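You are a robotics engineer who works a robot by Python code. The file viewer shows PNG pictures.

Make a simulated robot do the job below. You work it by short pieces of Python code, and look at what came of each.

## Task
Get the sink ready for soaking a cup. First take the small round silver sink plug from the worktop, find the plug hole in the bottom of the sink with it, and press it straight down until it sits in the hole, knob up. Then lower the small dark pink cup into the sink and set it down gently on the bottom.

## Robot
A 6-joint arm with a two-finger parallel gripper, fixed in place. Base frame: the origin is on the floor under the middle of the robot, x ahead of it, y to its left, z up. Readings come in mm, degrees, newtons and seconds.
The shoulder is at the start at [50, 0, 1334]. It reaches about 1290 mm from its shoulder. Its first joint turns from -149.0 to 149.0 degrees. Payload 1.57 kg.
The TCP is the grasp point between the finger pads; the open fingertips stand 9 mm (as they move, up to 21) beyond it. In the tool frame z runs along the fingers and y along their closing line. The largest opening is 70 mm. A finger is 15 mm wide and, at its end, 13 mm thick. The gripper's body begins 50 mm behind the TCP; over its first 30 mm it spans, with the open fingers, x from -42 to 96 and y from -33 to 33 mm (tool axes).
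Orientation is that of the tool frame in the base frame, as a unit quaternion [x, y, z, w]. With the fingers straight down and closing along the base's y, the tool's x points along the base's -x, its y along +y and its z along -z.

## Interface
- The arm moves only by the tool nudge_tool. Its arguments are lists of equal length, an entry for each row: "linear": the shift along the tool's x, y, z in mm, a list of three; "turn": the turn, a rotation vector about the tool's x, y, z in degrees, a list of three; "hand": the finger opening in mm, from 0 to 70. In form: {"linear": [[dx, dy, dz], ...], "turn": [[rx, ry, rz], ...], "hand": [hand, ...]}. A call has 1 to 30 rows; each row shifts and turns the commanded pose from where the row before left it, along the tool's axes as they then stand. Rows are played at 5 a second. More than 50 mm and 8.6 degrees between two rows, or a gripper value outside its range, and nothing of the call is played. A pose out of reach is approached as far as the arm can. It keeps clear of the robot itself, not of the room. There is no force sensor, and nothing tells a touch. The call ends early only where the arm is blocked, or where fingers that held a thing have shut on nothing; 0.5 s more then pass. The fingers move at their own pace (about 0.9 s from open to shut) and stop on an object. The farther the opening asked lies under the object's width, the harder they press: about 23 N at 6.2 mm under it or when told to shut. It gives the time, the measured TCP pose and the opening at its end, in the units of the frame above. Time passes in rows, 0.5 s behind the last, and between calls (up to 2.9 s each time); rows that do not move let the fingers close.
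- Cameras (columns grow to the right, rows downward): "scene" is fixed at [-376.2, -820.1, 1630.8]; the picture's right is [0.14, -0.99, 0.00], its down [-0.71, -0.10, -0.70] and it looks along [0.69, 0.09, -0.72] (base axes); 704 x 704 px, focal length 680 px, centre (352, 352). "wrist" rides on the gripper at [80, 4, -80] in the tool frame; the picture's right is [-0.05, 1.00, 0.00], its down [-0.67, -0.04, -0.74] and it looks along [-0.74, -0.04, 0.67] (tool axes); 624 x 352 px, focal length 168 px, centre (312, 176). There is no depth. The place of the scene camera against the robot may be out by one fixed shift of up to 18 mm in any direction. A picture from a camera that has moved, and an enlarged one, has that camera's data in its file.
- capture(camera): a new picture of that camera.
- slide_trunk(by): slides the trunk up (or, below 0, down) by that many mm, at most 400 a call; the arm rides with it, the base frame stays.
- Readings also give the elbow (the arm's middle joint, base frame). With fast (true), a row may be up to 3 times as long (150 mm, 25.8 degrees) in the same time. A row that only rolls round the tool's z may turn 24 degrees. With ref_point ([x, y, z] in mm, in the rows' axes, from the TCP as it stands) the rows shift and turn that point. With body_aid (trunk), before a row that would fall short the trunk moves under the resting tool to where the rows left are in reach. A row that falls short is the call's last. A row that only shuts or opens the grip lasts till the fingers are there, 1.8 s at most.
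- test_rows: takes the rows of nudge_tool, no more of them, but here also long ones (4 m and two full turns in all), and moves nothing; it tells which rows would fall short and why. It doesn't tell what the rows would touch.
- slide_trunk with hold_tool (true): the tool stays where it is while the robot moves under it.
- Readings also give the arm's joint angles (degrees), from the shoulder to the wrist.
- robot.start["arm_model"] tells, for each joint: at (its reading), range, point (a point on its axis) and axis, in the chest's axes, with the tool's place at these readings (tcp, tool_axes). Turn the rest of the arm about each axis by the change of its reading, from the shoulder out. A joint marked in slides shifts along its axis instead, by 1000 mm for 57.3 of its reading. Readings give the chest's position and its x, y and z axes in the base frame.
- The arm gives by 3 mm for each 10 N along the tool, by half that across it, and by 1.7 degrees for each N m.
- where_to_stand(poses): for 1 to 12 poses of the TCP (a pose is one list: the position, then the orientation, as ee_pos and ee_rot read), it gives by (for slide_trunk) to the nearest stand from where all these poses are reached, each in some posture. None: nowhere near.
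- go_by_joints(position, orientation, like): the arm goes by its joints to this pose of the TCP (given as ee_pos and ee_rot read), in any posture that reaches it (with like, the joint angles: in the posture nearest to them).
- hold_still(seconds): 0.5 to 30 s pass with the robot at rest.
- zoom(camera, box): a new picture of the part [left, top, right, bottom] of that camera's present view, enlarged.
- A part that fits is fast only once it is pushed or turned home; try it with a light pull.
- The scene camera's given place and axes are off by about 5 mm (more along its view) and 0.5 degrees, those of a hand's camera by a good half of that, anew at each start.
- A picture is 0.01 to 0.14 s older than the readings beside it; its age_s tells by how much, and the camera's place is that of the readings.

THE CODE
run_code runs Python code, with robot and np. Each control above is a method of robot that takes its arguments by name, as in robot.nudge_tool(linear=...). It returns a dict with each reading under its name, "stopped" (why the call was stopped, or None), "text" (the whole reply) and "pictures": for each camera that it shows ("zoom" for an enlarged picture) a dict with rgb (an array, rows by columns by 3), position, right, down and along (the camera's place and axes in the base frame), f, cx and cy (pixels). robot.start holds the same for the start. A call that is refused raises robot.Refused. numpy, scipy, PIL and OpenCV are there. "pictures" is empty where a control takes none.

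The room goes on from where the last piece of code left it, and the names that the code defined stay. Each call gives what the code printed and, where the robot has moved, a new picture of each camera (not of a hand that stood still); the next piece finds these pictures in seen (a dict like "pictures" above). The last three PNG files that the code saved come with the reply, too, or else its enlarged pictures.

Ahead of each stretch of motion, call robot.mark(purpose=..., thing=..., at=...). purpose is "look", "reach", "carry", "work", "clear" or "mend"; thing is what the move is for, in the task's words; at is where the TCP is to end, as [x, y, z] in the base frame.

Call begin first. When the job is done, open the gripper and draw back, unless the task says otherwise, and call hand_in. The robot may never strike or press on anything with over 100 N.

Request:
begin()

```text
The code runs in /workdir/runs/start0.
time_s: 0.0
ee_pos: [415.0, -560.7, 1146.6]
ee_rot: [0.0, 1.0, 0.0, 0.0]
finger_gap: 69.6
joint angles: [56.9, 0.0, 3.8, 7.0, 0.0, -90.0, -56.9]
elbow: [362.5, -477.0, 1335.6]
trunk travel left (down, up): [-829.0, 141.0]
chest position: [-0.2, -0.6, 1333.3]
chest axes: [[1.0, -0.0002, 0.0], [0.0002, 1.0, 0.0], [0.0, 0.0, 1.0]]
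at 0 s; pictures: scene, wrist
```

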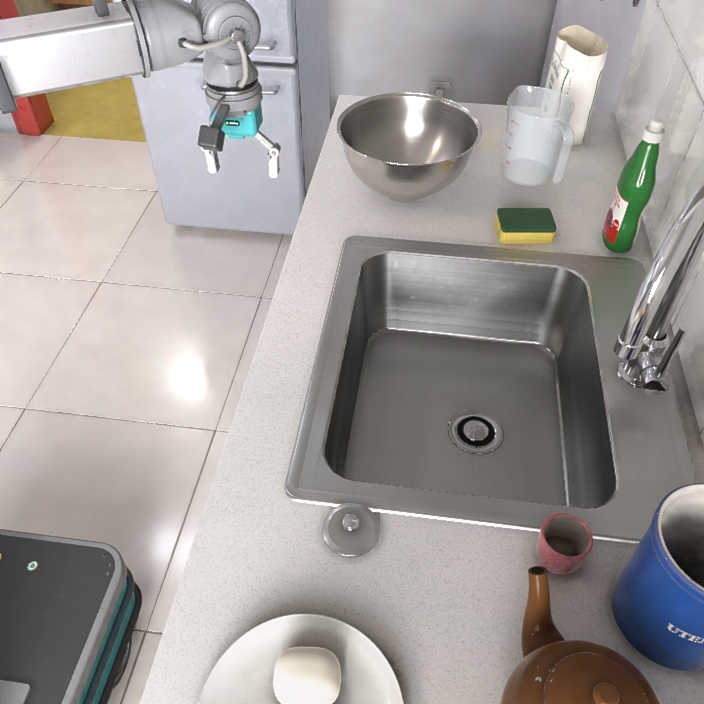

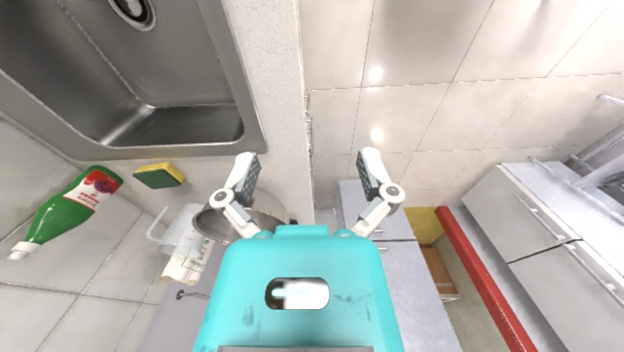

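```python
import numpy as np, json
from PIL import Image
s=robot.start
print({k:(v if k!='pictures' else None) for k,v in s.items()})
for k,p in s['pictures'].items():
    print(k,{a:b for a,b in p.items() if a!='rgb'})
def zs(cam,box,name):
    r=robot.zoom(camera=cam,box=box)
    p=r['pictures']['zoom']
    Image.fromarray(p['rgb']).save(name)
    print(name,p['rgb'].shape,{a:b for a,b in p.items() if a!='rgb'})
    return p
z1=zs('scene',[300,480,400,580],'z1.png')
z2=zs('scene',[425,380,525,480],'z2.png')
z3=zs('scene',[505,490,625,610],'z3.png')
```

```text
{'stopped': None, 'text': 'time_s: 0.0\nee_pos: [415.0, -560.7, 1146.6]\nee_rot: [0.0, 1.0, 0.0, 0.0]\nfinger_gap: 69.6\njoint angles: [56.9, 0.0, 3.8, 7.0, 0.0, -90.0, -56.9]\nelbow: [362.5, -477.0, 1335.6]\ntrunk travel left (down, up): [-829.0, 141.0]\nchest position: [-0.2, -0.6, 1333.3]\nchest axes: [[1.0, -0.0002, 0.0], [0.0002, 1.0, 0.0], [0.0, 0.0, 1.0]]', 'time_s': 0.0, 'ee_pos': [415.0, -560.7, 1146.6], 'ee_rot': [0.0, 1.0, 0.0, 0.0], 'finger_gap': 69.6, 'joint angles': [56.9, 0.0, 3.8, 7.0, 0.0, -90.0, -56.9], 'elbow': [362.5, -477.0, 1335.6], 'trunk travel left (down, up)': [-829.0, 141.0], 'chest position': [-0.2, -0.6, 1333.3], 'chest axes': [[1.0, -0.0002, 0.0], [0.0002, 1.0, 0.0], [0.0, 0.0, 1.0]], 'pictures': None, 'arm_model': {'at': [56.94, 0.0, 3.81, 6.96, -0.02, -89.96, -56.92], 'range': [[-147.0, 147.0], [0.0, 0.0], [0.0, 18.0], [0.0, 18.0], [-164.0, 164.0], [-115.0, 115.0], [-172.0, 172.0]], 'point': [[50.0, 0.0, -109.8], [50.0, 0.0, 0.2], [282.7, -357.5, 0.2], [359.8, -476.0, 0.2], [359.8, -476.0, 0.2], [414.4, -559.8, 0.2], [414.4, -559.8, -64.8]], 'axis': [[0.0, 0.0, -1.0], [0.0, 0.0, 0.0], [0.5456, -0.8381, 0.0], [0.5456, -0.8381, 0.0], [0.5456, -0.8381, 0.0], [-0.8381, -0.5455, 0.0003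], [0.0001, -0.0008, -1.0]], 'slides': [False, False, True, True, False, False, False], 'tcp': [414.4, -559.9, -185.9], 'tool_axes': [[-1.0, 0.0002, -0.0001], [0.0002, 1.0, -0.0008], [0.0001, -0.0008, -1.0]]}}
scene {'position': array([-376.2, -820.1, 1630.8]), 'right': array([ 0.135 , -0.9908,  0.    ]), 'down': array([-0.711 , -0.0969, -0.6965]), 'along': array([ 0.6901,  0.0941, -0.7175]), 'f': 679.6, 'cx': 352.0, 'cy': 352.0, 'age_s': 0.046}
wrist {'position': array([ 334.6, -556.1, 1227.3]), 'right': array([ 5.330e-02,  9.986e-01, -5.000e-04]), 'down': array([ 0.6661, -0.0352,  0.7451]), 'along': array([ 0.7441, -0.04  , -0.667 ]), 'f': 167.9, 'cx': 312.0, 'cy': 176.0, 'age_s': 0.02}
z1.png (704, 704, 3) {'position': array([-376.2, -820.1, 1630.8]), 'right': array([ 0.135 , -0.9908,  0.    ]), 'down': array([-0.711 , -0.0969, -0.6965]), 'along': array([ 0.6901,  0.0941, -0.7175]), 'f': 4784.1, 'cx': 366.1, 'cy': -901.1, 'age_s': 0.046}
z2.png (704, 704, 3) {'position': array([-376.2, -820.1, 1630.8]), 'right': array([ 0.135 , -0.9908,  0.    ]), 'down': array([-0.711 , -0.0969, -0.6965]), 'along': array([ 0.6901,  0.0941, -0.7175]), 'f': 4784.1, 'cx': -513.9, 'cy': -197.1, 'age_s': 0.046}
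z3.png (704, 704, 3) {'position': array([-376.2, -820.1, 1630.8]), 'right': array([ 0.135 , -0.9908,  0.    ]), 'down': array([-0.711 , -0.0969, -0.6965]), 'along': array([ 0.6901,  0.0941, -0.7175]), 'f': 3986.8, 'cx': -897.6, 'cy': -809.6, 'age_s': 0.046}
at 0 s; pictures: z1.png, z2.png, z3.png
```

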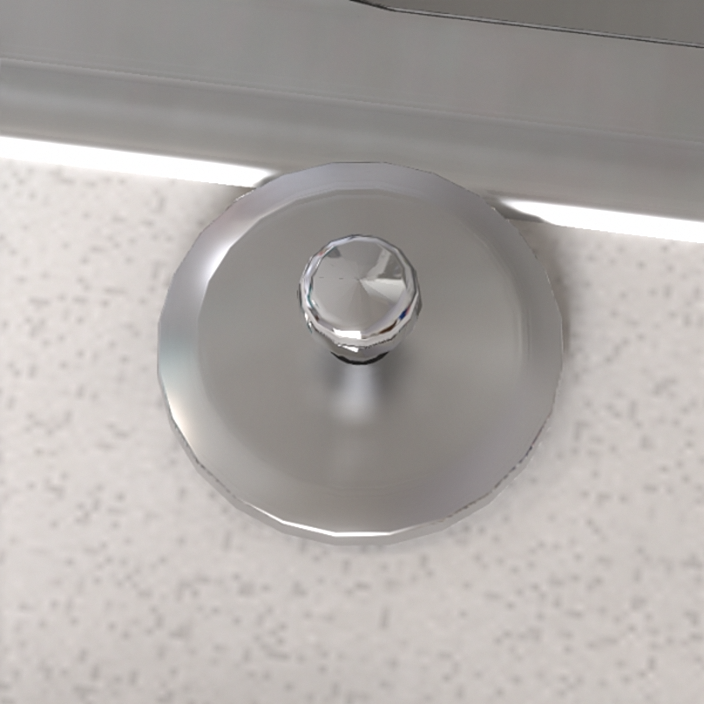

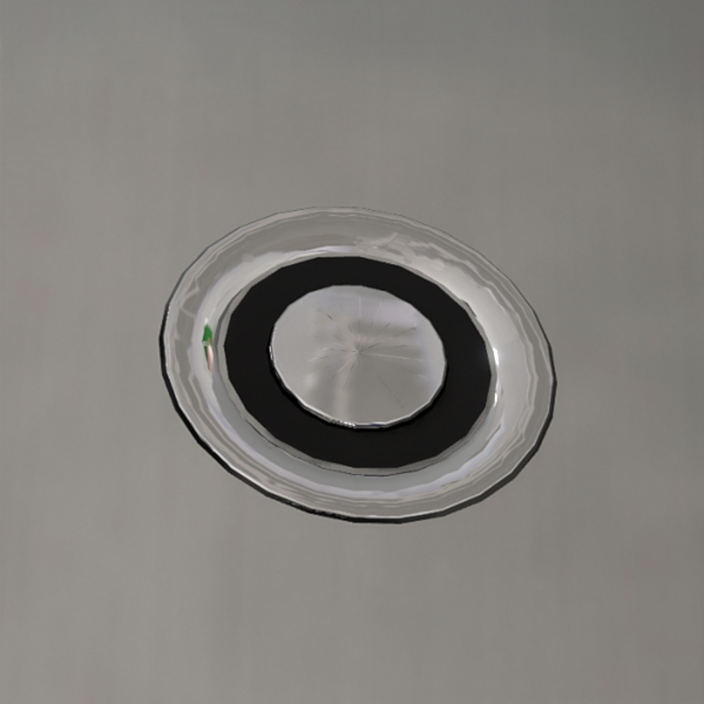

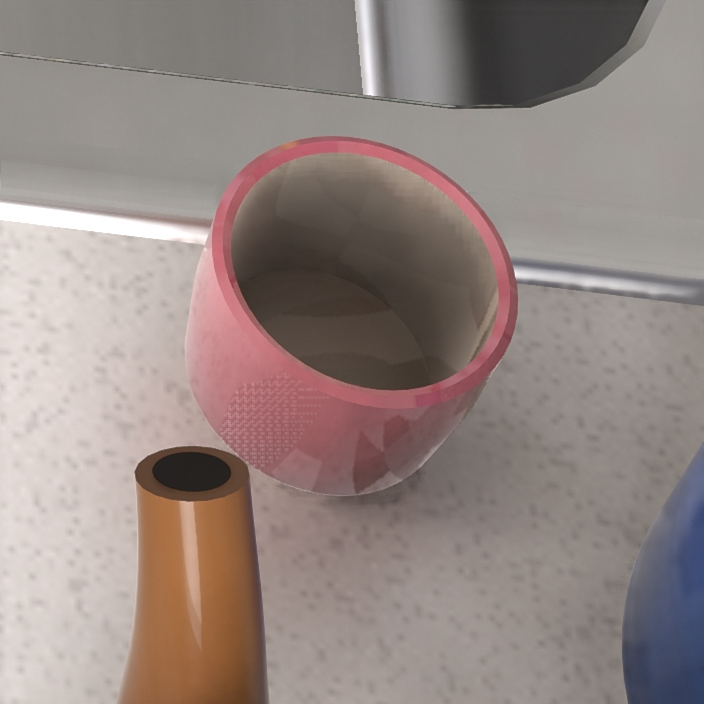

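```python
w1=zs('wrist',[70,0,200,73],'z1.png')
w2=zs('wrist',[60,80,320,226],'z2.png')
z4=zs('scene',[320,180,670,400],'z3.png')
for d in ([0,0,50],[0,0,100],[0,0,200],[0,0,400],[0,0,-100]):
    try:
        r=robot.test_rows(linear=[d],turn=[[0,0,0]],hand=[70]); print(d,r['text'])
    except Exception as e: print(d,e)
```

```text
z1.png (352, 624, 3) {'position': array([ 334.6, -556.1, 1227.3]), 'right': array([ 5.330e-02,  9.986e-01, -5.000e-04]), 'down': array([ 0.6661, -0.0352,  0.7451]), 'along': array([ 0.7441, -0.04  , -0.667 ]), 'f': 806.0, 'cx': 1161.6, 'cy': 844.8, 'age_s': 0.02}
z2.png (352, 624, 3) {'position': array([ 334.6, -556.1, 1227.3]), 'right': array([ 5.330e-02,  9.986e-01, -5.000e-04]), 'down': array([ 0.6661, -0.0352,  0.7451]), 'along': array([ 0.7441, -0.04  , -0.667 ]), 'f': 403.0, 'cx': 604.8, 'cy': 231.2, 'age_s': 0.02}
z3.png (704, 704, 3) {'position': array([-376.2, -820.1, 1630.8]), 'right': array([ 0.135 , -0.9908,  0.    ]), 'down': array([-0.711 , -0.0969, -0.6965]), 'along': array([ 0.6901,  0.0941, -0.7175]), 'f': 1366.9, 'cx': 64.4, 'cy': 476.7, 'age_s': 0.046}
[0, 0, 50] would fall short: row 1 (row 1: the arm can't take that pose from this posture; short by 50.0 mm and 0.0 degrees; the last pose is in reach with the trunk moved by -50.0 mm; with body_aid the robot looks for a place from which the rows are in reach)
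[0, 0, 100] would fall short: row 1 (row 1: the arm can't take that pose from this posture; short by 100.0 mm and 0.0 degrees; the last pose is in reach with the trunk moved by -100.0 mm; with body_aid the robot looks for a place from which the rows are in reach)
[0, 0, 200] would fall short: row 1 (row 1: the arm can't take that pose from this posture; short by 200.0 mm and 0.0 degrees; the last pose is in reach with the trunk moved by -200.0 mm; with body_aid the robot looks for a place from which the rows are in reach)
[0, 0, 400] would fall short: row 1 (row 1: the arm can't take that pose from this posture; short by 400.0 mm and 0.0 degrees; the last pose is in reach with the trunk moved by -400.0 mm; with body_aid the robot looks for a place from which the rows are in reach)
[0, 0, -100] would fall short: row 1 (row 1: the arm can't take that pose from this posture; short by 100.0 mm and 0.0 degrees; the last pose is in reach with the trunk moved by 100.0 mm; with body_aid the robot looks for a place from which the rows are in reach)
at 0 s; pictures: scene, wrist, z1.png, z2.png, z3.png
```

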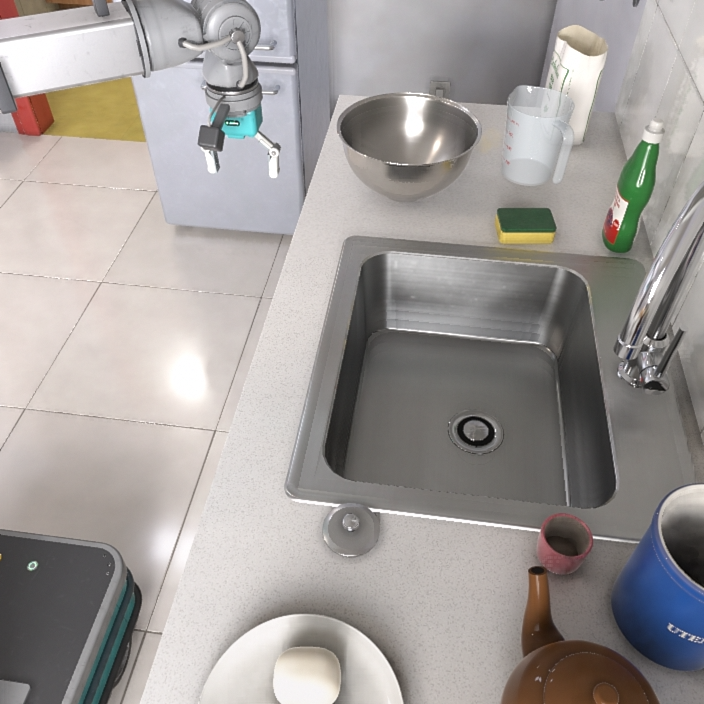

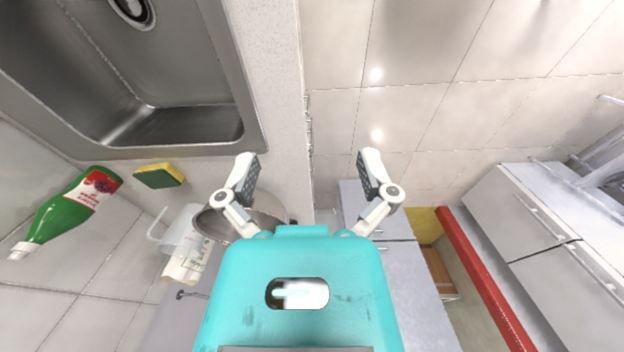

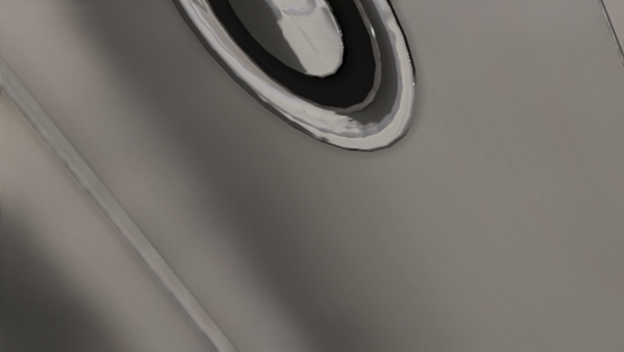

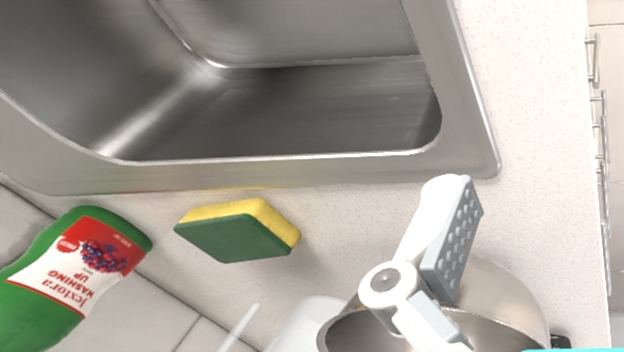

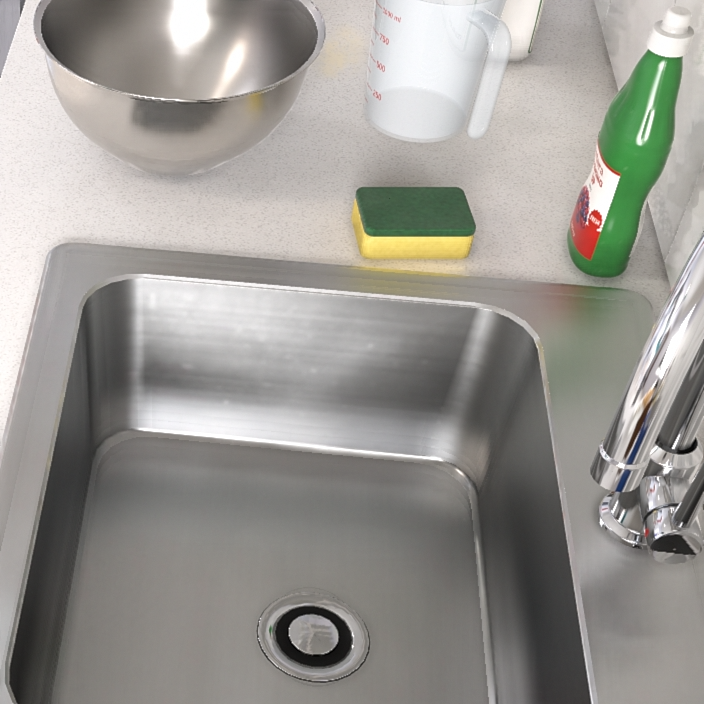

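```python
from scipy.spatial.transform import Rotation as R
def ray(p,u,v):
    d=np.array(p['along'])+np.array(p['right'])*(u-p['cx'])/p['f']+np.array(p['down'])*(v-p['cy'])/p['f']
    return np.array(p['position'],float),d/np.linalg.norm(d)
def onz(p,u,v,z):
    o,d=ray(p,u,v); return o+d*(z-o[2])/d[2]
def proj(p,X):
    X=np.array(X,float)-np.array(p['position'])
    z=X@np.array(p['along'])
    return np.stack([p['cx']+p['f']*(X@np.array(p['right']))/z,p['cy']+p['f']*(X@np.array(p['down']))/z],-1)
def tri(*obs):
    A=np.zeros((3,3));b=np.zeros(3);rs=[]
    for p,u,v in obs:
        o,d=ray(p,u,v);M=np.eye(3)-np.outer(d,d);A+=M;b+=M@o;rs.append((o,M))
    X=np.linalg.solve(A,b)
    return X.round(1),[round(float(np.linalg.norm(M@(X-o))),1) for o,M in rs]
S=s['pictures']['scene'];W=s['pictures']['wrist']
print('sink corner',tri((z4,54,246),(w2,496,175)))
print('sponge near-left',tri((z4,366,235),(w2,249,213)))
print('sponge near-right',tri((z4,475,234),(w2,174,228)))
print('sponge far-left',tri((z4,356,188),(w2,292,252)))
print('sponge far-right',tri((z4,462,187),(w2,223,263)))
print('drain',tri((z2,358,355),(w1,298,8)))
for z in (880,900,910,920):
    print(z,'plug',onz(z1,360,350,z+10).round(),'cup',onz(z3,364,272,z+55).round())
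print(proj(S,[415,-560.7,1146.6]))
for d in ([0,0,5],[0,0,10],[0,0,20],[0,0,30],[0,0,-20],[300,-200,0]):
    try:
        r=robot.test_rows(linear=[d],turn=[[0,0,0]],hand=[70]); print(d,r['text'])
    except Exception as e: print(d,e)
z5=zs('scene',[170,70,310,210],'z1.png')
```

```text
sink corner (array([ 592.8, -679.4,  913.4]), [1.0, 1.0])
sponge near-left (array([ 617.7, -946.2,  931.2]), [0.8, 0.8])
sponge near-right (array([  631.9, -1039.3,   933.1]), [0.8, 0.8])
sponge far-left (array([ 679.4, -937.5,  935.8]), [1.8, 1.8])
sponge far-right (array([  693.5, -1031. ,   936.6]), [1.3, 1.3])
drain (array([ 334.4, -928.3,  731.6]), [2.5, 2.5])
880 plug [  39. -762.  890.] cup [   38. -1009.   935.]
900 plug [  28. -764.  910.] cup [   26. -1003.   955.]
910 plug [  22. -765.  920.] cup [   20. -1001.   965.]
920 plug [  16. -766.  930.] cup [  14. -998.  975.]
[240.78448602 166.5683257 ]
[0, 0, 5] would fall short: row 1 (row 1: the arm can't take that pose from this posture; short by 5.0 mm and 0.0 degrees; no clear posture reaches the last pose from here; with body_aid the robot looks for a place from which the rows are in reach)
[0, 0, 10] would fall short: row 1 (row 1: the arm can't take that pose from this posture; short by 10.0 mm and 0.0 degrees; no clear posture reaches the last pose from here; with body_aid the robot looks for a place from which the rows are in reach)
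[0, 0, 20] would fall short: row 1 (row 1: the arm can't take that pose from this posture; short by 20.0 mm and 0.0 degrees; no clear posture reaches the last pose from here; with body_aid the robot looks for a place from which the rows are in reach)
[0, 0, 30] would fall short: row 1 (row 1: the arm can't take that pose from this posture; short by 30.0 mm and 0.0 degrees; no clear posture reaches the last pose from here; with body_aid the robot looks for a place from which the rows are in reach)
[0, 0, -20] would fall short: row 1 (row 1: the arm can't take that pose from this posture; short by 20.0 mm and 0.0 degrees; no clear posture reaches the last pose from here; with body_aid the robot looks for a place from which the rows are in reach)
[300, -200, 0] every row is in reach
z1.png (704, 704, 3) {'position': array([-376.2, -820.1, 1630.8]), 'right': array([ 0.135 , -0.9908,  0.    ]), 'down': array([-0.711 , -0.0969, -0.6965]), 'along': array([ 0.6901,  0.0941, -0.7175]), 'f': 3417.2, 'cx': 915.2, 'cy': 1418.1, 'age_s': 0.046}
at 0 s; pictures: scene, wrist, z1.png
```

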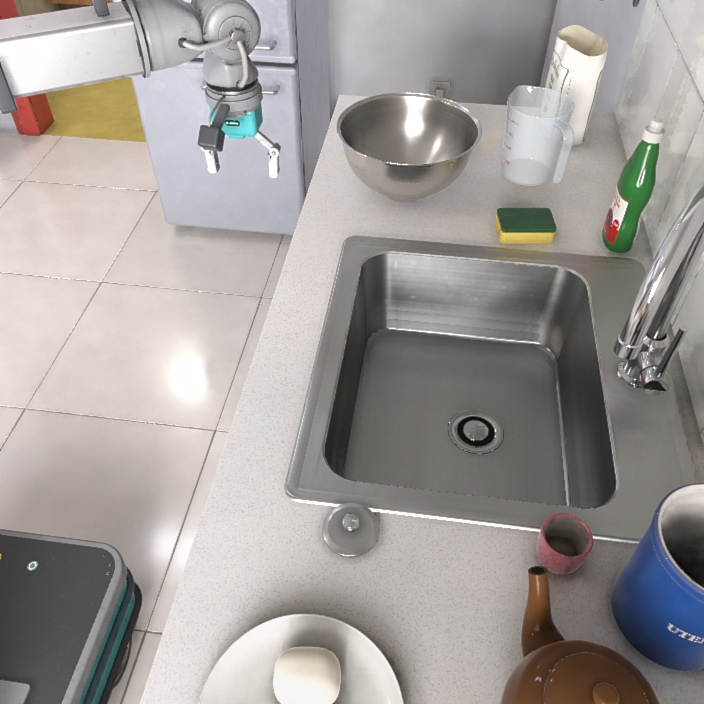

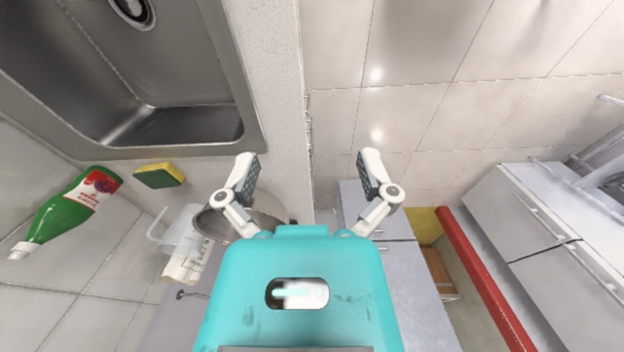

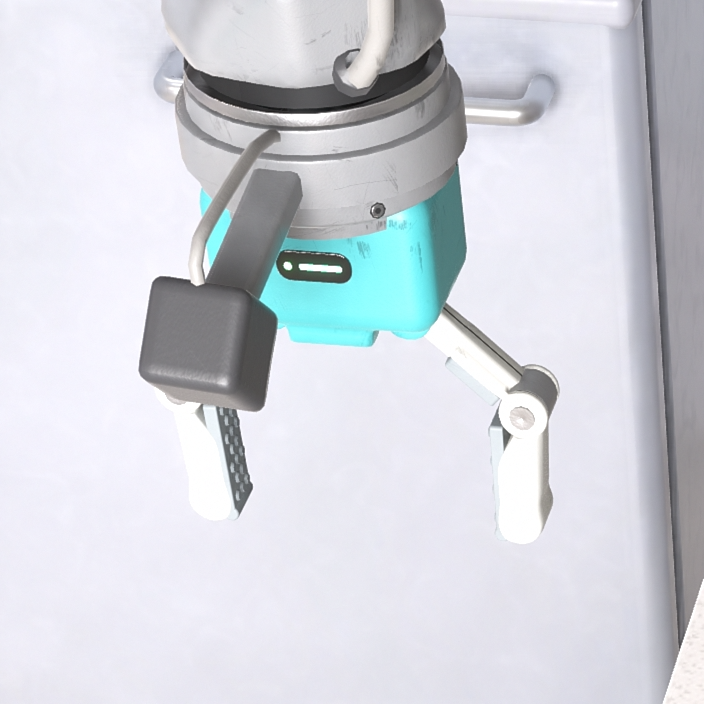

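```python
for n,(u,v) in dict(sinkNL=(325,470),sinkNR=(615,505),sinkFL=(365,253),sinkFR=(585,270),outNL=(287,497),tapbase=(640,373),edge1=(141,703),edge2=(338,96),holder=(675,620),teapot=(585,700),plate=(302,700)).items():
    print(n,onz(S,u,v,910).round())
for z in (1000,1050,1100,1150,1200): print('spout',onz(S,627,354,z).round(),'teaspout',onz(S,538,570,z).round())
z6=zs('scene',[0,0,280,280],'z1.png')
z7=zs('scene',[484,180,704,400],'z2.png')
z8=zs('scene',[464,464,704,704],'z3.png')
```

```text
sinkNL [ 106. -720.  910.]
sinkNR [  104. -1077.   910.]
sinkFL [ 555. -716.  910.]
sinkFR [  559. -1086.   910.]
outNL [  61. -680.  910.]
tapbase [  331. -1141.   910.]
edge1 [-188. -585.  910.]
edge2 [1136. -581.  910.]
holder [  -32. -1122.   910.]
teapot [ -126. -1018.   910.]
plate [-164. -741.  910.]
spout [  275. -1089.  1000.] teaspout [ -42. -960. 1000.]
spout [  223. -1068.  1050.] teaspout [ -68. -949. 1050.]
spout [  172. -1047.  1100.] teaspout [ -95. -938. 1100.]
spout [  120. -1025.  1150.] teaspout [-121. -926. 1150.]
spout [   68. -1004.  1200.] teaspout [-148. -915. 1200.]
z1.png (704, 704, 3) {'position': array([-376.2, -820.1, 1630.8]), 'right': array([ 0.135 , -0.9908,  0.    ]), 'down': array([-0.711 , -0.0969, -0.6965]), 'along': array([ 0.6901,  0.0941, -0.7175]), 'f': 1708.6, 'cx': 885.0, 'cy': 885.0, 'age_s': 0.046}
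z2.png (704, 704, 3) {'position': array([-376.2, -820.1, 1630.8]), 'right': array([ 0.135 , -0.9908,  0.    ]), 'down': array([-0.711 , -0.0969, -0.6965]), 'along': array([ 0.6901,  0.0941, -0.7175]), 'f': 2174.6, 'cx': -422.4, 'cy': 550.4, 'age_s': 0.046}
z3.png (704, 704, 3) {'position': array([-376.2, -820.1, 1630.8]), 'right': array([ 0.135 , -0.9908,  0.    ]), 'down': array([-0.711 , -0.0969, -0.6965]), 'along': array([ 0.6901,  0.0941, -0.7175]), 'f': 1993.4, 'cx': -328.5, 'cy': -328.5, 'age_s': 0.046}
at 0 s; pictures: z1.png, z2.png, z3.png
```

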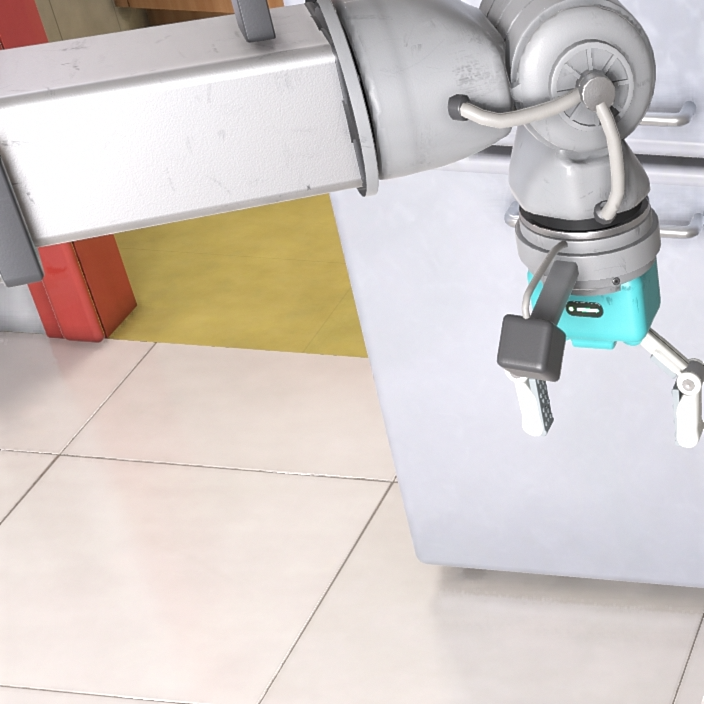

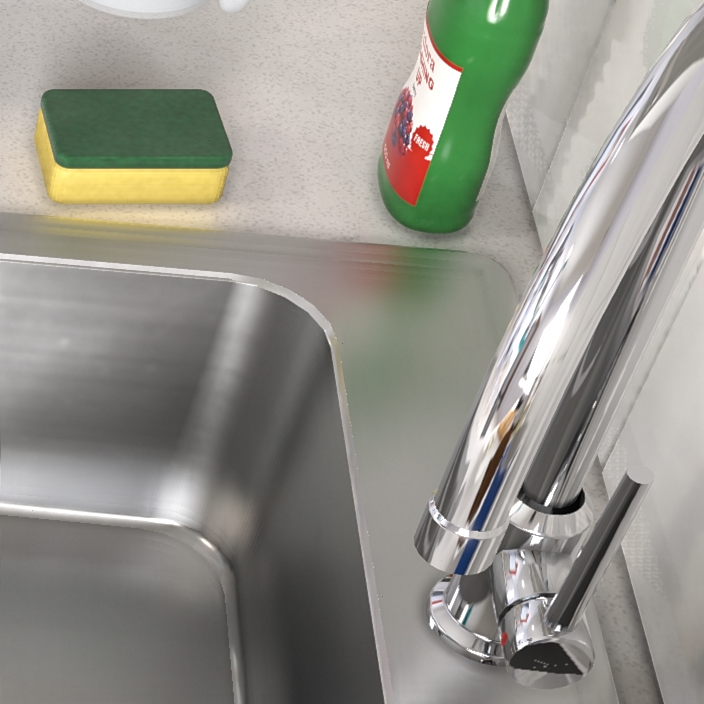

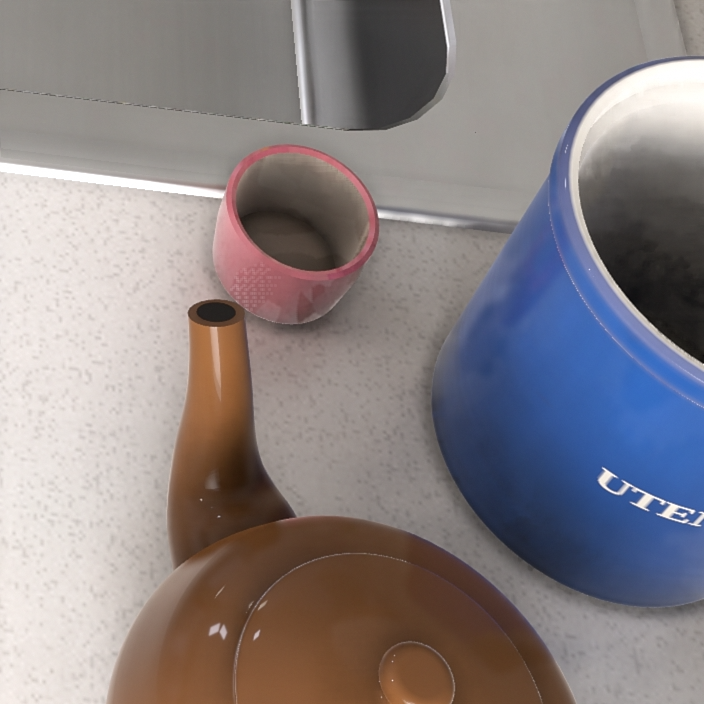

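```python
ax=np.array([0.5456,-0.8381,0]);side=np.array([-0.8381,-0.5456,0]);A0=np.array([49.8,-0.6,1333.5])
def sect(p,u,v,A0=A0,ax=ax,side=side):
    o,d=ray(p,u,v)
    o2=np.array([(o-A0)@side,(o-A0)[2]]);d2=np.array([d@side,d[2]]);
    out=[]
    for w in (-40,-30,0,25,30,35,40):
        t=(w-o2[0])/d2[0]; out.append((w,round(o2[1]+t*d2[1],1)))
    n=np.array([-d2[1],d2[0]])/np.linalg.norm(d2)
    t=(30-o2[0])/d2[0]
    return out,round(n@o2,1),round((o+t*d-A0)@ax)
for n,(u,v) in dict(botnear=(200,217),topnear=(200,80),topfar=(200,17),collar=(25,285),flange=(372,196),wristbot=(450,164)).items(): print(n,sect(z6,u,v))
print(proj(z5,[[415,-560.7+41,1146.6-9],[415,-560.7-41,1146.6-9],[334.6,-556.1,1227.3]]))
print(proj(z6,[[415,-560.7,1333.5],np.array([415,-560.7,1333.5])+40*side]))
print(robot.where_to_stand(poses=[[334,-928,760,0,1,0,0]]))
```

```text
botnear ([(-40, np.float64(-59.0)), (-30, np.float64(-54.8)), (0, np.float64(-42.1)), (25, np.float64(-31.6)), (30, np.float64(-29.5)), (35, np.float64(-27.4)), (40, np.float64(-25.2))], np.float64(38.8), 495)
topnear ([(-40, np.float64(0.3)), (-30, np.float64(3.8)), (0, np.float64(14.4)), (25, np.float64(23.2)), (30, np.float64(25.0)), (35, np.float64(26.7)), (40, np.float64(28.5))], np.float64(-13.6), 510)
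topfar ([(-40, np.float64(25.8)), (-30, np.float64(29.0)), (0, np.float64(38.7)), (25, np.float64(46.7)), (30, np.float64(48.3)), (35, np.float64(49.9)), (40, np.float64(51.5))], np.float64(-36.8), 517)
collar ([(-40, np.float64(-74.9)), (-30, np.float64(-70.5)), (0, np.float64(-57.2)), (25, np.float64(-46.2)), (30, np.float64(-44.0)), (35, np.float64(-41.8)), (40, np.float64(-39.6))], np.float64(52.4), 419)
flange ([(-40, np.float64(-64.2)), (-30, np.float64(-59.9)), (0, np.float64(-47.0)), (25, np.float64(-36.3)), (30, np.float64(-34.2)), (35, np.float64(-32.1)), (40, np.float64(-29.9))], np.float64(43.2), 568)
wristbot ([(-40, np.float64(-55.9)), (-30, np.float64(-51.7)), (0, np.float64(-39.2)), (25, np.float64(-28.7)), (30, np.float64(-26.6)), (35, np.float64(-24.5)), (40, np.float64(-22.5))], np.float64(36.2), 605)
[[212.63269386 504.5175037 ]
 [508.37647079 526.35839558]
 [212.06943858 357.02362924]]
[[557.54729273  55.23711073]
 [585.18547933  86.13613748]]
{'stopped': None, 'text': 'by: None', 'by': None, 'pictures': {}}
at 0 s; pictures: scene, wrist
```

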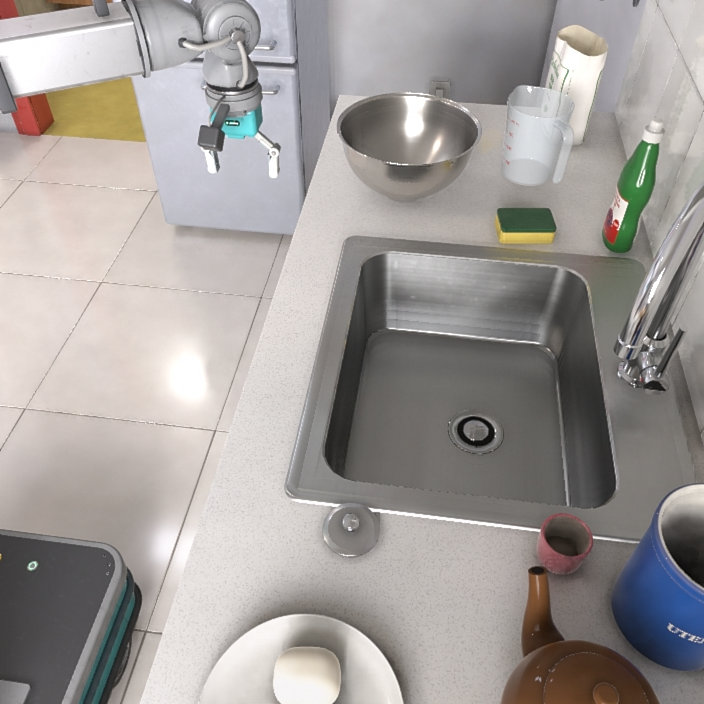

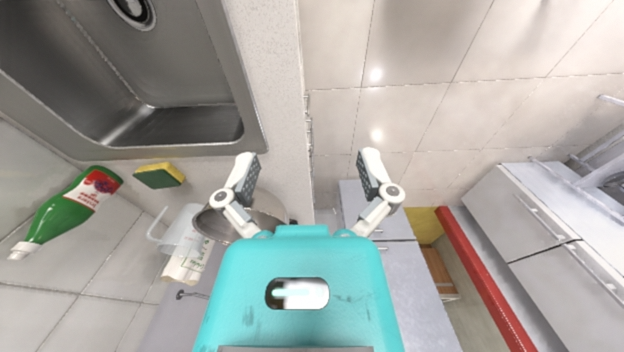

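```python
state=dict(robot.start)
def Ryaw(a):  # a: turn about tool z from start orientation
    return R.from_quat([0,1,0,0])*R.from_rotvec([0,0,np.radians(a)])
cmd=dict(yaw=0.0,hand=70.0)
def rows_for(path,yaws,hands):
    lin=[];turn=[]
    for i in range(1,len(path)):
        d=np.array([*(np.array(path[i])-np.array(path[i-1])),0.0])
        l=Ryaw(yaws[i-1]).inv().apply(d); l[2]=0
        lin.append([float(x) for x in l]);turn.append([0,0,float(yaws[i]-yaws[i-1])])
    return dict(linear=lin,turn=turn,hand=[float(h) for h in hands[1:]])
def plan(xy,yaw=None,hand=None,n=None,via=None):
    p0=np.array(state['ee_pos'][:2]);p1=np.array(xy,float)
    yaw=cmd['yaw'] if yaw is None else yaw; hand=cmd['hand'] if hand is None else hand
    if n is None: n=int(max(2,np.ceil(np.linalg.norm(p1-p0)*1.6/45),np.ceil(abs(yaw-cmd['yaw'])*1.6/8.4)))
    t=(1-np.cos(np.linspace(0,np.pi,n+1)))/2
    c=(p0+p1)/2 if via is None else np.array(via,float)
    path=[(1-a)**2*p0+2*a*(1-a)*c+a*a*p1 for a in t]
    return rows_for(path,cmd['yaw']+t*(yaw-cmd['yaw']),[hand]*(n+1)),yaw,hand
def upd(r):
    global state
    state=r; print(r['text']); 
    if r['stopped']: print('STOPPED',r['stopped'])
    return r
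def goto(xy,yaw=None,hand=None,n=None,via=None):
    rows,yaw,hand=plan(xy,yaw,hand,n,via)
    t=robot.test_rows(**rows)['text']
    if 'every row' not in t: print('NOT MOVED',t); return None
    r=robot.nudge_tool(**rows); cmd['yaw']=yaw;cmd['hand']=hand
    return upd(r)
def gotoz(z):
    return upd(robot.slide_trunk(by=float(z-state['ee_pos'][2])))
print(robot.where_to_stand(poses=[[334,-928,746.6,*Ryaw(90).as_quat()]])['text'])
robot.mark(purpose='reach',thing='sink plug',at=[24,-763,950])
r=goto([24,-763],yaw=90,hand=44)
```

```text
by: -400.0
time_s: 4.0
ee_pos: [23.1, -761.9, 1147.6]
ee_rot: [0.707, 0.708, 0.001, 0.0]
finger_gap: 43.4
joint angles: [92.0, 0.0, 6.7, 9.5, 0.1, -90.1, -2.1]
elbow: [27.4, -663.6, 1334.4]
joints allow a turn about the tool's z of: [170.0, -170.0]
trunk travel left (down, up): [-829.0, 141.0]
chest position: [-0.3, -0.7, 1333.3]
chest axes: [[1.0, -0.0001, 0.0001], [0.0001, 1.0, 0.0], [-0.0001, 0.0, 1.0]]
at 4 s; pictures: scene, wrist
```

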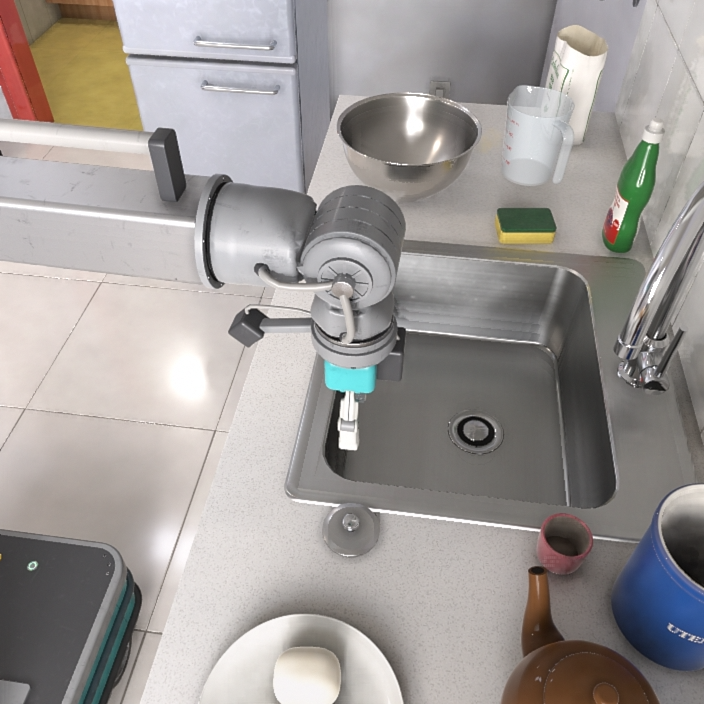

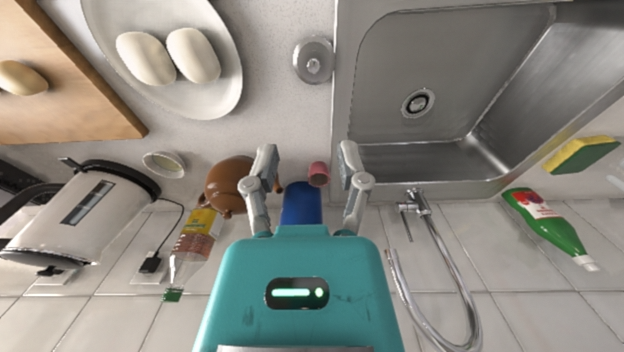

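```python
def zs(cam,box,name=None):
    r=robot.zoom(camera=cam,box=box)
    p=r['pictures']['zoom']
    if name: Image.fromarray(p['rgb']).save(name)
    return p
WA=seen['wrist'];SA=seen['scene']
a1=zs('wrist',[262,31,366,90],'z1.png')
a2=zs('wrist',[366,74,470,133],'z2.png')
a3=zs('wrist',[262,146,366,205],'z3.png')
print({a:b for a,b in a1.items() if a!='rgb'})
```

```text
{'position': array([  27.2, -682.2, 1226.1]), 'right': array([ 0.9987, -0.0511,  0.0024]), 'down': array([-0.036 , -0.6681,  0.7431]), 'along': array([-0.0364, -0.7422, -0.6691]), 'f': 1001.8, 'cx': 300.1, 'cy': 865.1, 'age_s': 0.046}
at 4 s; pictures: z1.png, z2.png, z3.png
```

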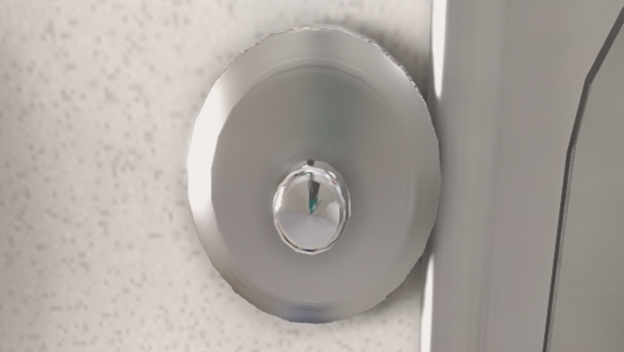

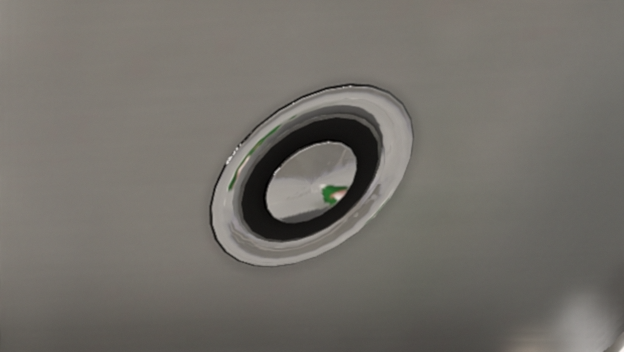

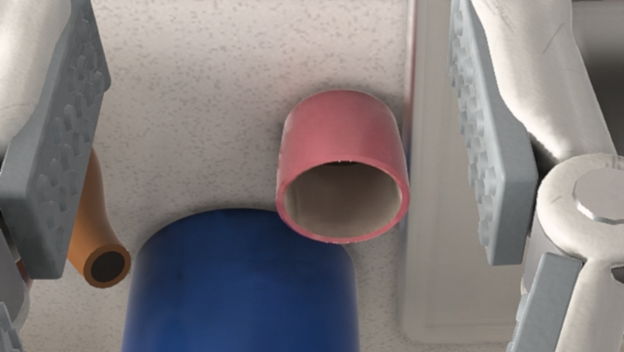

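```python
from scipy.optimize import least_squares
from PIL import ImageDraw
def fitc(obs,x0):
    def res(x):
        o=[]
        for p,pts in obs:
            for u,v in pts:
                X=onz(p,u,v,x[2]);o.append(np.hypot(X[0]-x[0],X[1]-x[1])-x[3])
        return o
    r=least_squares(res,x0);return r.x.round(1),round(float(np.sqrt(np.mean(r.fun**2))),2)
def fitz(p,pts,z):
    P=np.array([onz(p,u,v,z)[:2] for u,v in pts])
    r=least_squares(lambda x:np.hypot(*(P-x[:2]).T)-x[2],[*P.mean(0),20]);return r.x.round(1),round(float(np.sqrt(np.mean(r.fun**2))),2)
plugS=[(158,350),(563,345),(360,162),(360,540),(215,218),(505,218),(215,487),(505,482)]
plugA=[(187,180),(441,182),(315,26),(312,323),(225,68),(405,70),(228,282),(400,284)]
print('plug disc',fitc([(z1,plugS),(a1,plugA)],[22,-765,920,33]))
print('knob top',tri((z1,359,283),(a1,310,214)))
drS=[(160,335),(557,385),(330,207),(385,522),(205,252),(495,272),(225,465),(515,478)]
drA=[(210,215),(413,135),(352,85),(265,266),(240,143),(290,103),(365,220),(400,178)]
drW=[(365,150),(415,80),(390,0),(172,0),(250,90),(310,135),(400,135)]
print('drain',fitc([(z2,drS),(a2,drA)],[334,-928,730,45]))
print('drain wrist only',fitc([(w1,drW),(a2,drA)],[334,-928,730,45]))
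print('drain all',fitc([(z2,drS),(w1,drW),(a2,drA)],[334,-928,730,45]))
print('drain centre',tri((z2,357,353),(a2,311,183)))
cupS=[(212,240),(517,295),(335,136),(395,408),(250,165),(465,190),(270,357),(485,375)]
cupA=[(276,200),(410,198),(342,153),(343,243),(297,168),(390,168),(295,231),(392,229)]
print('cup rim',fitc([(z3,cupS),(a3,cupA)],[20,-1000,960,28]))
print('teaspout',tri((z3,192,472),(a3,107,266)))
print('tap spout',tri((S,627,353),(WA,390,250)))
print('tap base',tri((S,634,371),(WA,414,194)))
a4=zs('wrist',[330,170,624,336],'z1.png')
a5=zs('wrist',[470,110,624,197],'z2.png')
a6=zs('scene',[200,160,500,460],'z3.png')
```

```text
plug disc (array([  28.6, -762.5,  908.4,   34.5]), 1.13)
knob top (array([  27.1, -762.6,  930.8]), [1.5, 1.5])
drain (array([ 333.1, -929. ,  731. ,   45.9]), 1.76)
drain wrist only (array([ 331.6, -929.9,  730.9,   46.2]), 1.37)
drain all (array([ 332. , -929. ,  732.8,   46. ]), 1.61)
drain centre (array([ 333.7, -929. ,  733.7]), [1.7, 1.7])
cup rim (array([   30. , -1004.5,   949.3,    28.4]), 0.62)
teaspout (array([ -52.3, -955. , 1017.9]), [0.7, 0.7])
tap spout (array([  166.3, -1043.5,  1109. ]), [1.6, 1.6])
tap base (array([  328.4, -1130.5,   914.7]), [0.8, 0.8])
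at 4 s; pictures: z1.png, z2.png, z3.png
```

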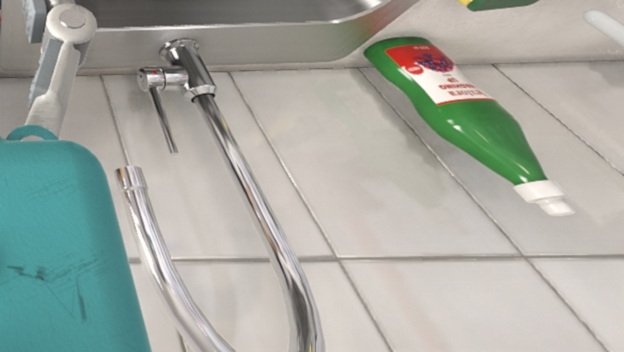

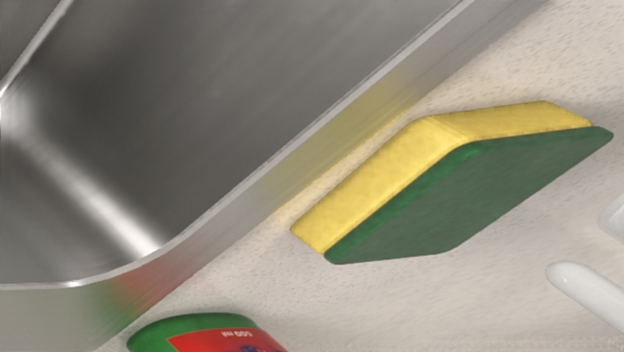

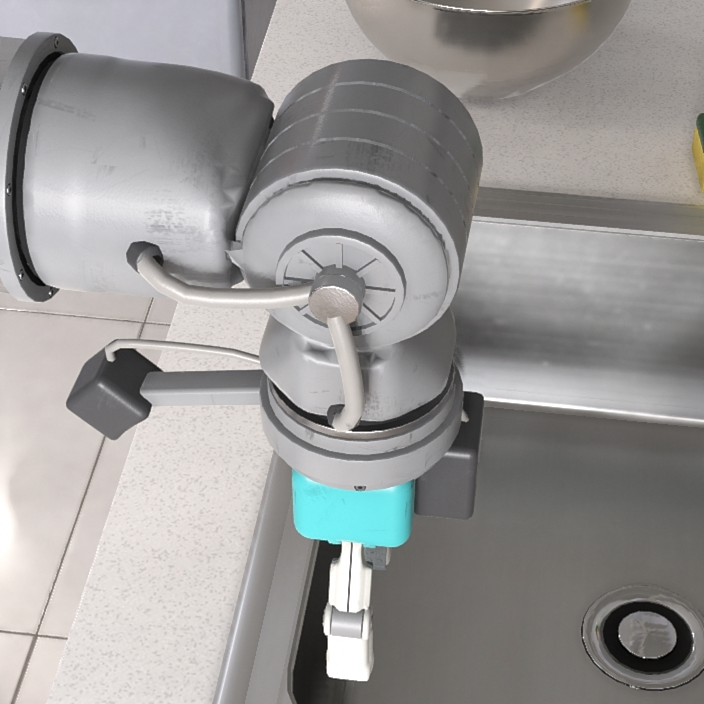

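```python
robot.mark(purpose='reach',thing='sink plug',at=[27,-762,934])
r=gotoz(970)
b1=zs('wrist',[212,60,412,173],'z1.png')
b2=zs('scene',[290,450,410,570],'z2.png')
```

```text
time_s: 6.5
ee_pos: [22.8, -762.1, 969.4]
ee_rot: [0.707, 0.708, 0.001, 0.0]
finger_gap: 43.4
joint angles: [92.0, 0.0, 6.7, 9.5, 0.1, -90.1, -2.2]
elbow: [25.8, -665.6, 1156.6]
trunk travel left (down, up): [-651.0, 319.0]
chest position: [-1.2, 0.4, 1156.0]
chest axes: [[1.0, -0.0001, 0.0001], [0.0001, 1.0, 0.0], [-0.0001, 0.0, 1.0]]
at 6 s; pictures: scene, wrist, z1.png, z2.png
```

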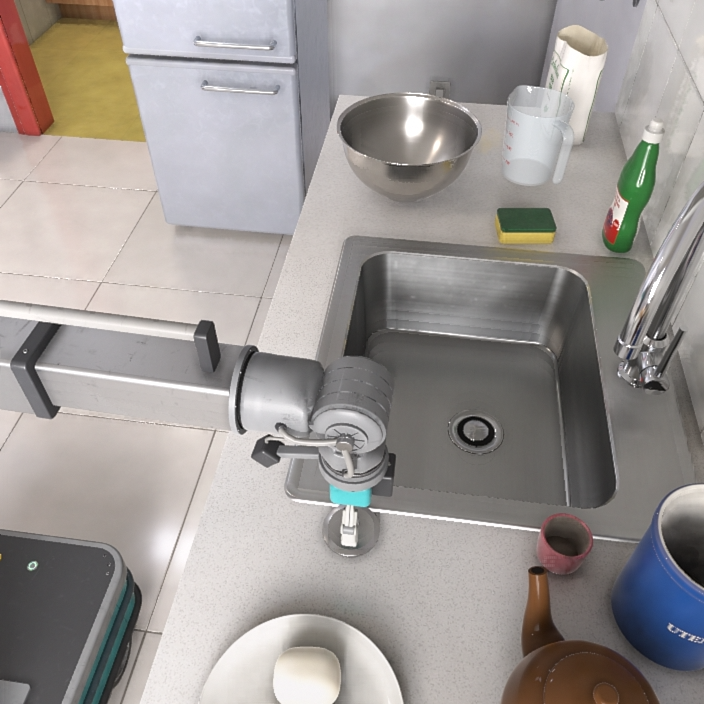

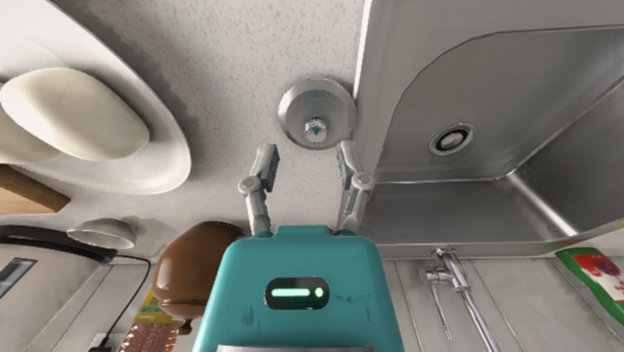

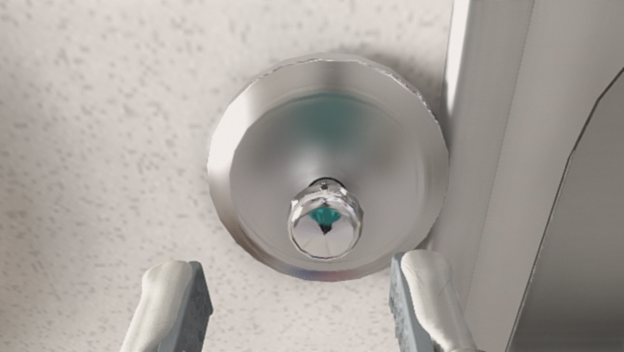

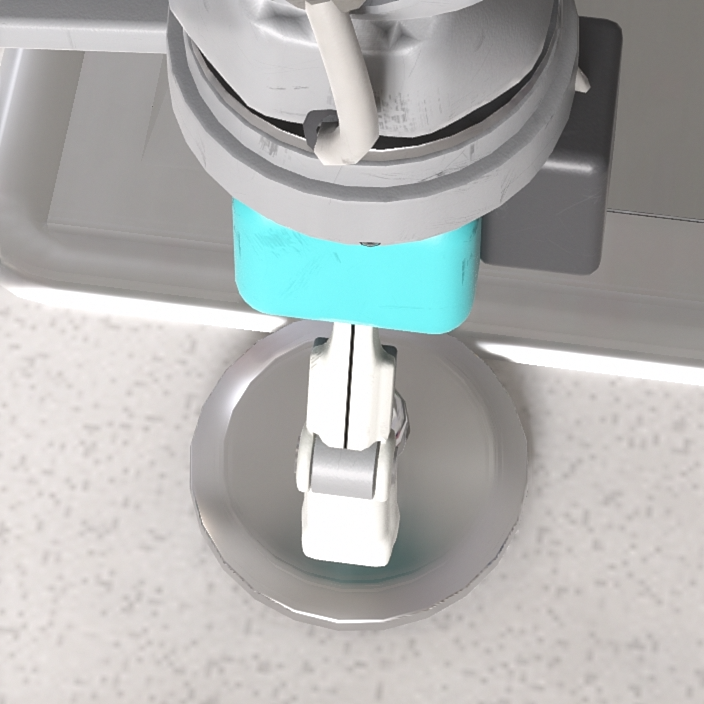

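```python
WB=seen['wrist'];SB=seen['scene']
b3=zs('wrist',[257,108,361,167],'z1.png')
b4=zs('wrist',[400,110,504,169],'z2.png')
plugB=[(207,170),(449,165),(330,57),(325,281),(245,88),(415,90),(243,247),(412,250)]
print('plug disc AB',fitc([(b1,plugB),(a1,plugA)],[22,-765,920,33]))
print('plug disc all',fitc([(b1,plugB),(a1,plugA),(z1,plugS)],[22,-765,920,33]))
print('plug disc BS',fitc([(b1,plugB),(z1,plugS)],[22,-765,920,33]))
print('knob top',tri((b1,325,234),(a1,310,214)),tri((b1,325,234),(z1,359,283)))
T=np.array(state['ee_pos']);Rt=R.from_quat(state['ee_rot'])
for zz in (9,15,18,21):
    print(zz,proj(b3,[T+Rt.apply([x,y,zz]) for x in (7.5,-7.5) for y in (-21.7,21.7)]).round().tolist())
print({a:b for a,b in b3.items() if a!='rgb'})
print(proj(b2,[T+Rt.apply([0,-35,18]),T+Rt.apply([0,-35,-10])]))
```

```text
plug disc AB (array([  27.8, -759.9,  914. ,   33.5]), 0.3)
plug disc all (array([  28.2, -762.4,  909.3,   34.5]), 0.98)
plug disc BS (array([  28.5, -763.2,  909. ,   34.7]), 0.68)
knob top (array([  26.4, -759.8,  936.4]), [0.0, 0.0]) (array([  26.9, -763.5,  931.7]), [0.6, 0.6])
9 [[133.0, 257.0], [519.0, 240.0], [157.0, 351.0], [508.0, 337.0]]
15 [[139.0, 224.0], [512.0, 207.0], [162.0, 317.0], [503.0, 304.0]]
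18 [[143.0, 208.0], [509.0, 192.0], [165.0, 302.0], [500.0, 288.0]]
21 [[146.0, 193.0], [506.0, 177.0], [167.0, 286.0], [497.0, 273.0]]
{'position': array([  27. , -682.9, 1048.6]), 'right': array([ 0.9986, -0.0519,  0.0017]), 'down': array([-0.0359, -0.6673,  0.7439]), 'along': array([-0.0375, -0.743 , -0.6682]), 'f': 1001.8, 'cx': 329.9, 'cy': 405.7, 'age_s': 0.041}
[[319.23829953 543.6952491 ]
 [318.1894017  467.57410585]]
at 6 s; pictures: z1.png, z2.png
```

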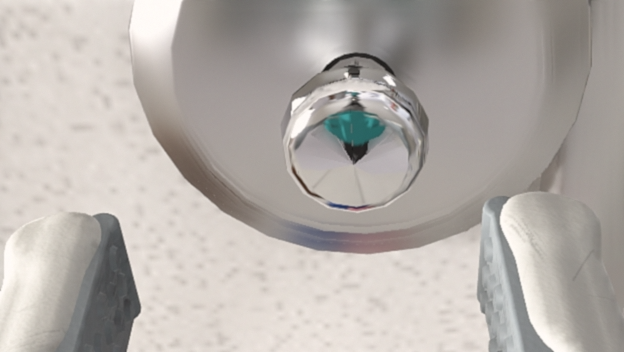

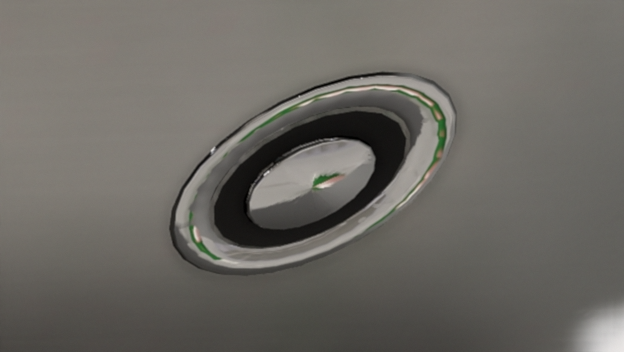

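```python
from scipy.ndimage import map_coordinates, gaussian_filter
def edges(p,c,mode='grad',rng=10,n=48):
    g=gaussian_filter(p['rgb'].astype(float),(1,1,0))
    th=np.linspace(0,2*np.pi,n,endpoint=False)
    P=proj(p,np.c_[c[0]+c[3]*np.cos(th),c[1]+c[3]*np.sin(th),np.full(n,c[2])])
    Tn=np.roll(P,-1,0)-np.roll(P,1,0);N=np.c_[Tn[:,1],-Tn[:,0]];N/=np.linalg.norm(N,axis=1)[:,None]
    out=[];ts=np.arange(-rng,rng+.1,.5)
    for q,nn in zip(P,N):
        pts=q+ts[:,None]*nn
        if pts.min()<1 or pts[:,0].max()>g.shape[1]-2 or pts[:,1].max()>g.shape[0]-2: continue
        v=np.stack([map_coordinates(g[...,k],pts[:,::-1].T,order=1) for k in range(3)],1)
        sc=np.linalg.norm(np.gradient(v,axis=0),axis=1) if mode=='grad' else -v.sum(1)
        out.append(pts[np.argmax(sc)])
    return np.array(out)
def refine(p,pts,z,mode='grad',rng=8):
    c,_=fitz(p,pts,z)
    for rr in (rng,4):
        e=edges(p,[c[0],c[1],z,c[2]],mode,rr)
        P=np.array([onz(p,u,v,z)[:2] for u,v in e])
        r=least_squares(lambda x:np.hypot(*(P-x[:2]).T)-x[2],c,loss='cauchy',f_scale=.4);c=r.x
    k=np.abs(r.fun)<1.0
    print(c.round(1),k.sum(),len(k))
    return e[k]
def show(items,name):
    ims=[]
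    for p,e in items:
        im=Image.fromarray(p['rgb']);d=ImageDraw.Draw(im)
        for u,v in e: d.ellipse([u-2,v-2,u+2,v+2],fill='red')
        ims.append(im)
    H=sum(i.height for i in ims);o=Image.new('RGB',(704,H));y=0
    for i in ims:o.paste(i,(0,y));y+=i.height
    o.save(name)
drB=[(171,230),(457,122),(380,72),(235,274),(213,150),(300,94),(400,205),(320,255)]
eD=[(p,refine(p,q,733,'dark',12)) for p,q in ((z2,drS),(w1,drW),(a2,drA),(b4,drB))]
eP=[(p,refine(p,q,912)) for p,q in ((z1,plugS),(a1,plugA),(b1,plugB))]
eC=[(p,refine(p,q,950,rng=5)) for p,q in ((z3,cupS),(a3,cupA))]
show(eD,'z1.png');show(eP,'z2.png');show(eC,'z3.png')
```

```text
[ 334.4 -929.7   46. ] 46 48
[ 333.8 -929.9   45.2] 25 25
[ 331.2 -927.8   46.3] 45 48
[ 332.5 -929.9   46.1] 42 48
[  28.  -764.    34.3] 48 48
[  27.6 -760.4   33.8] 48 48
[  27.7 -761.1   34. ] 47 48
[   30.1 -1004.6    28.3] 48 48
[   29.  -1005.3    26.7] 40 48
at 6 s; pictures: z1.png, z2.png, z3.png
```

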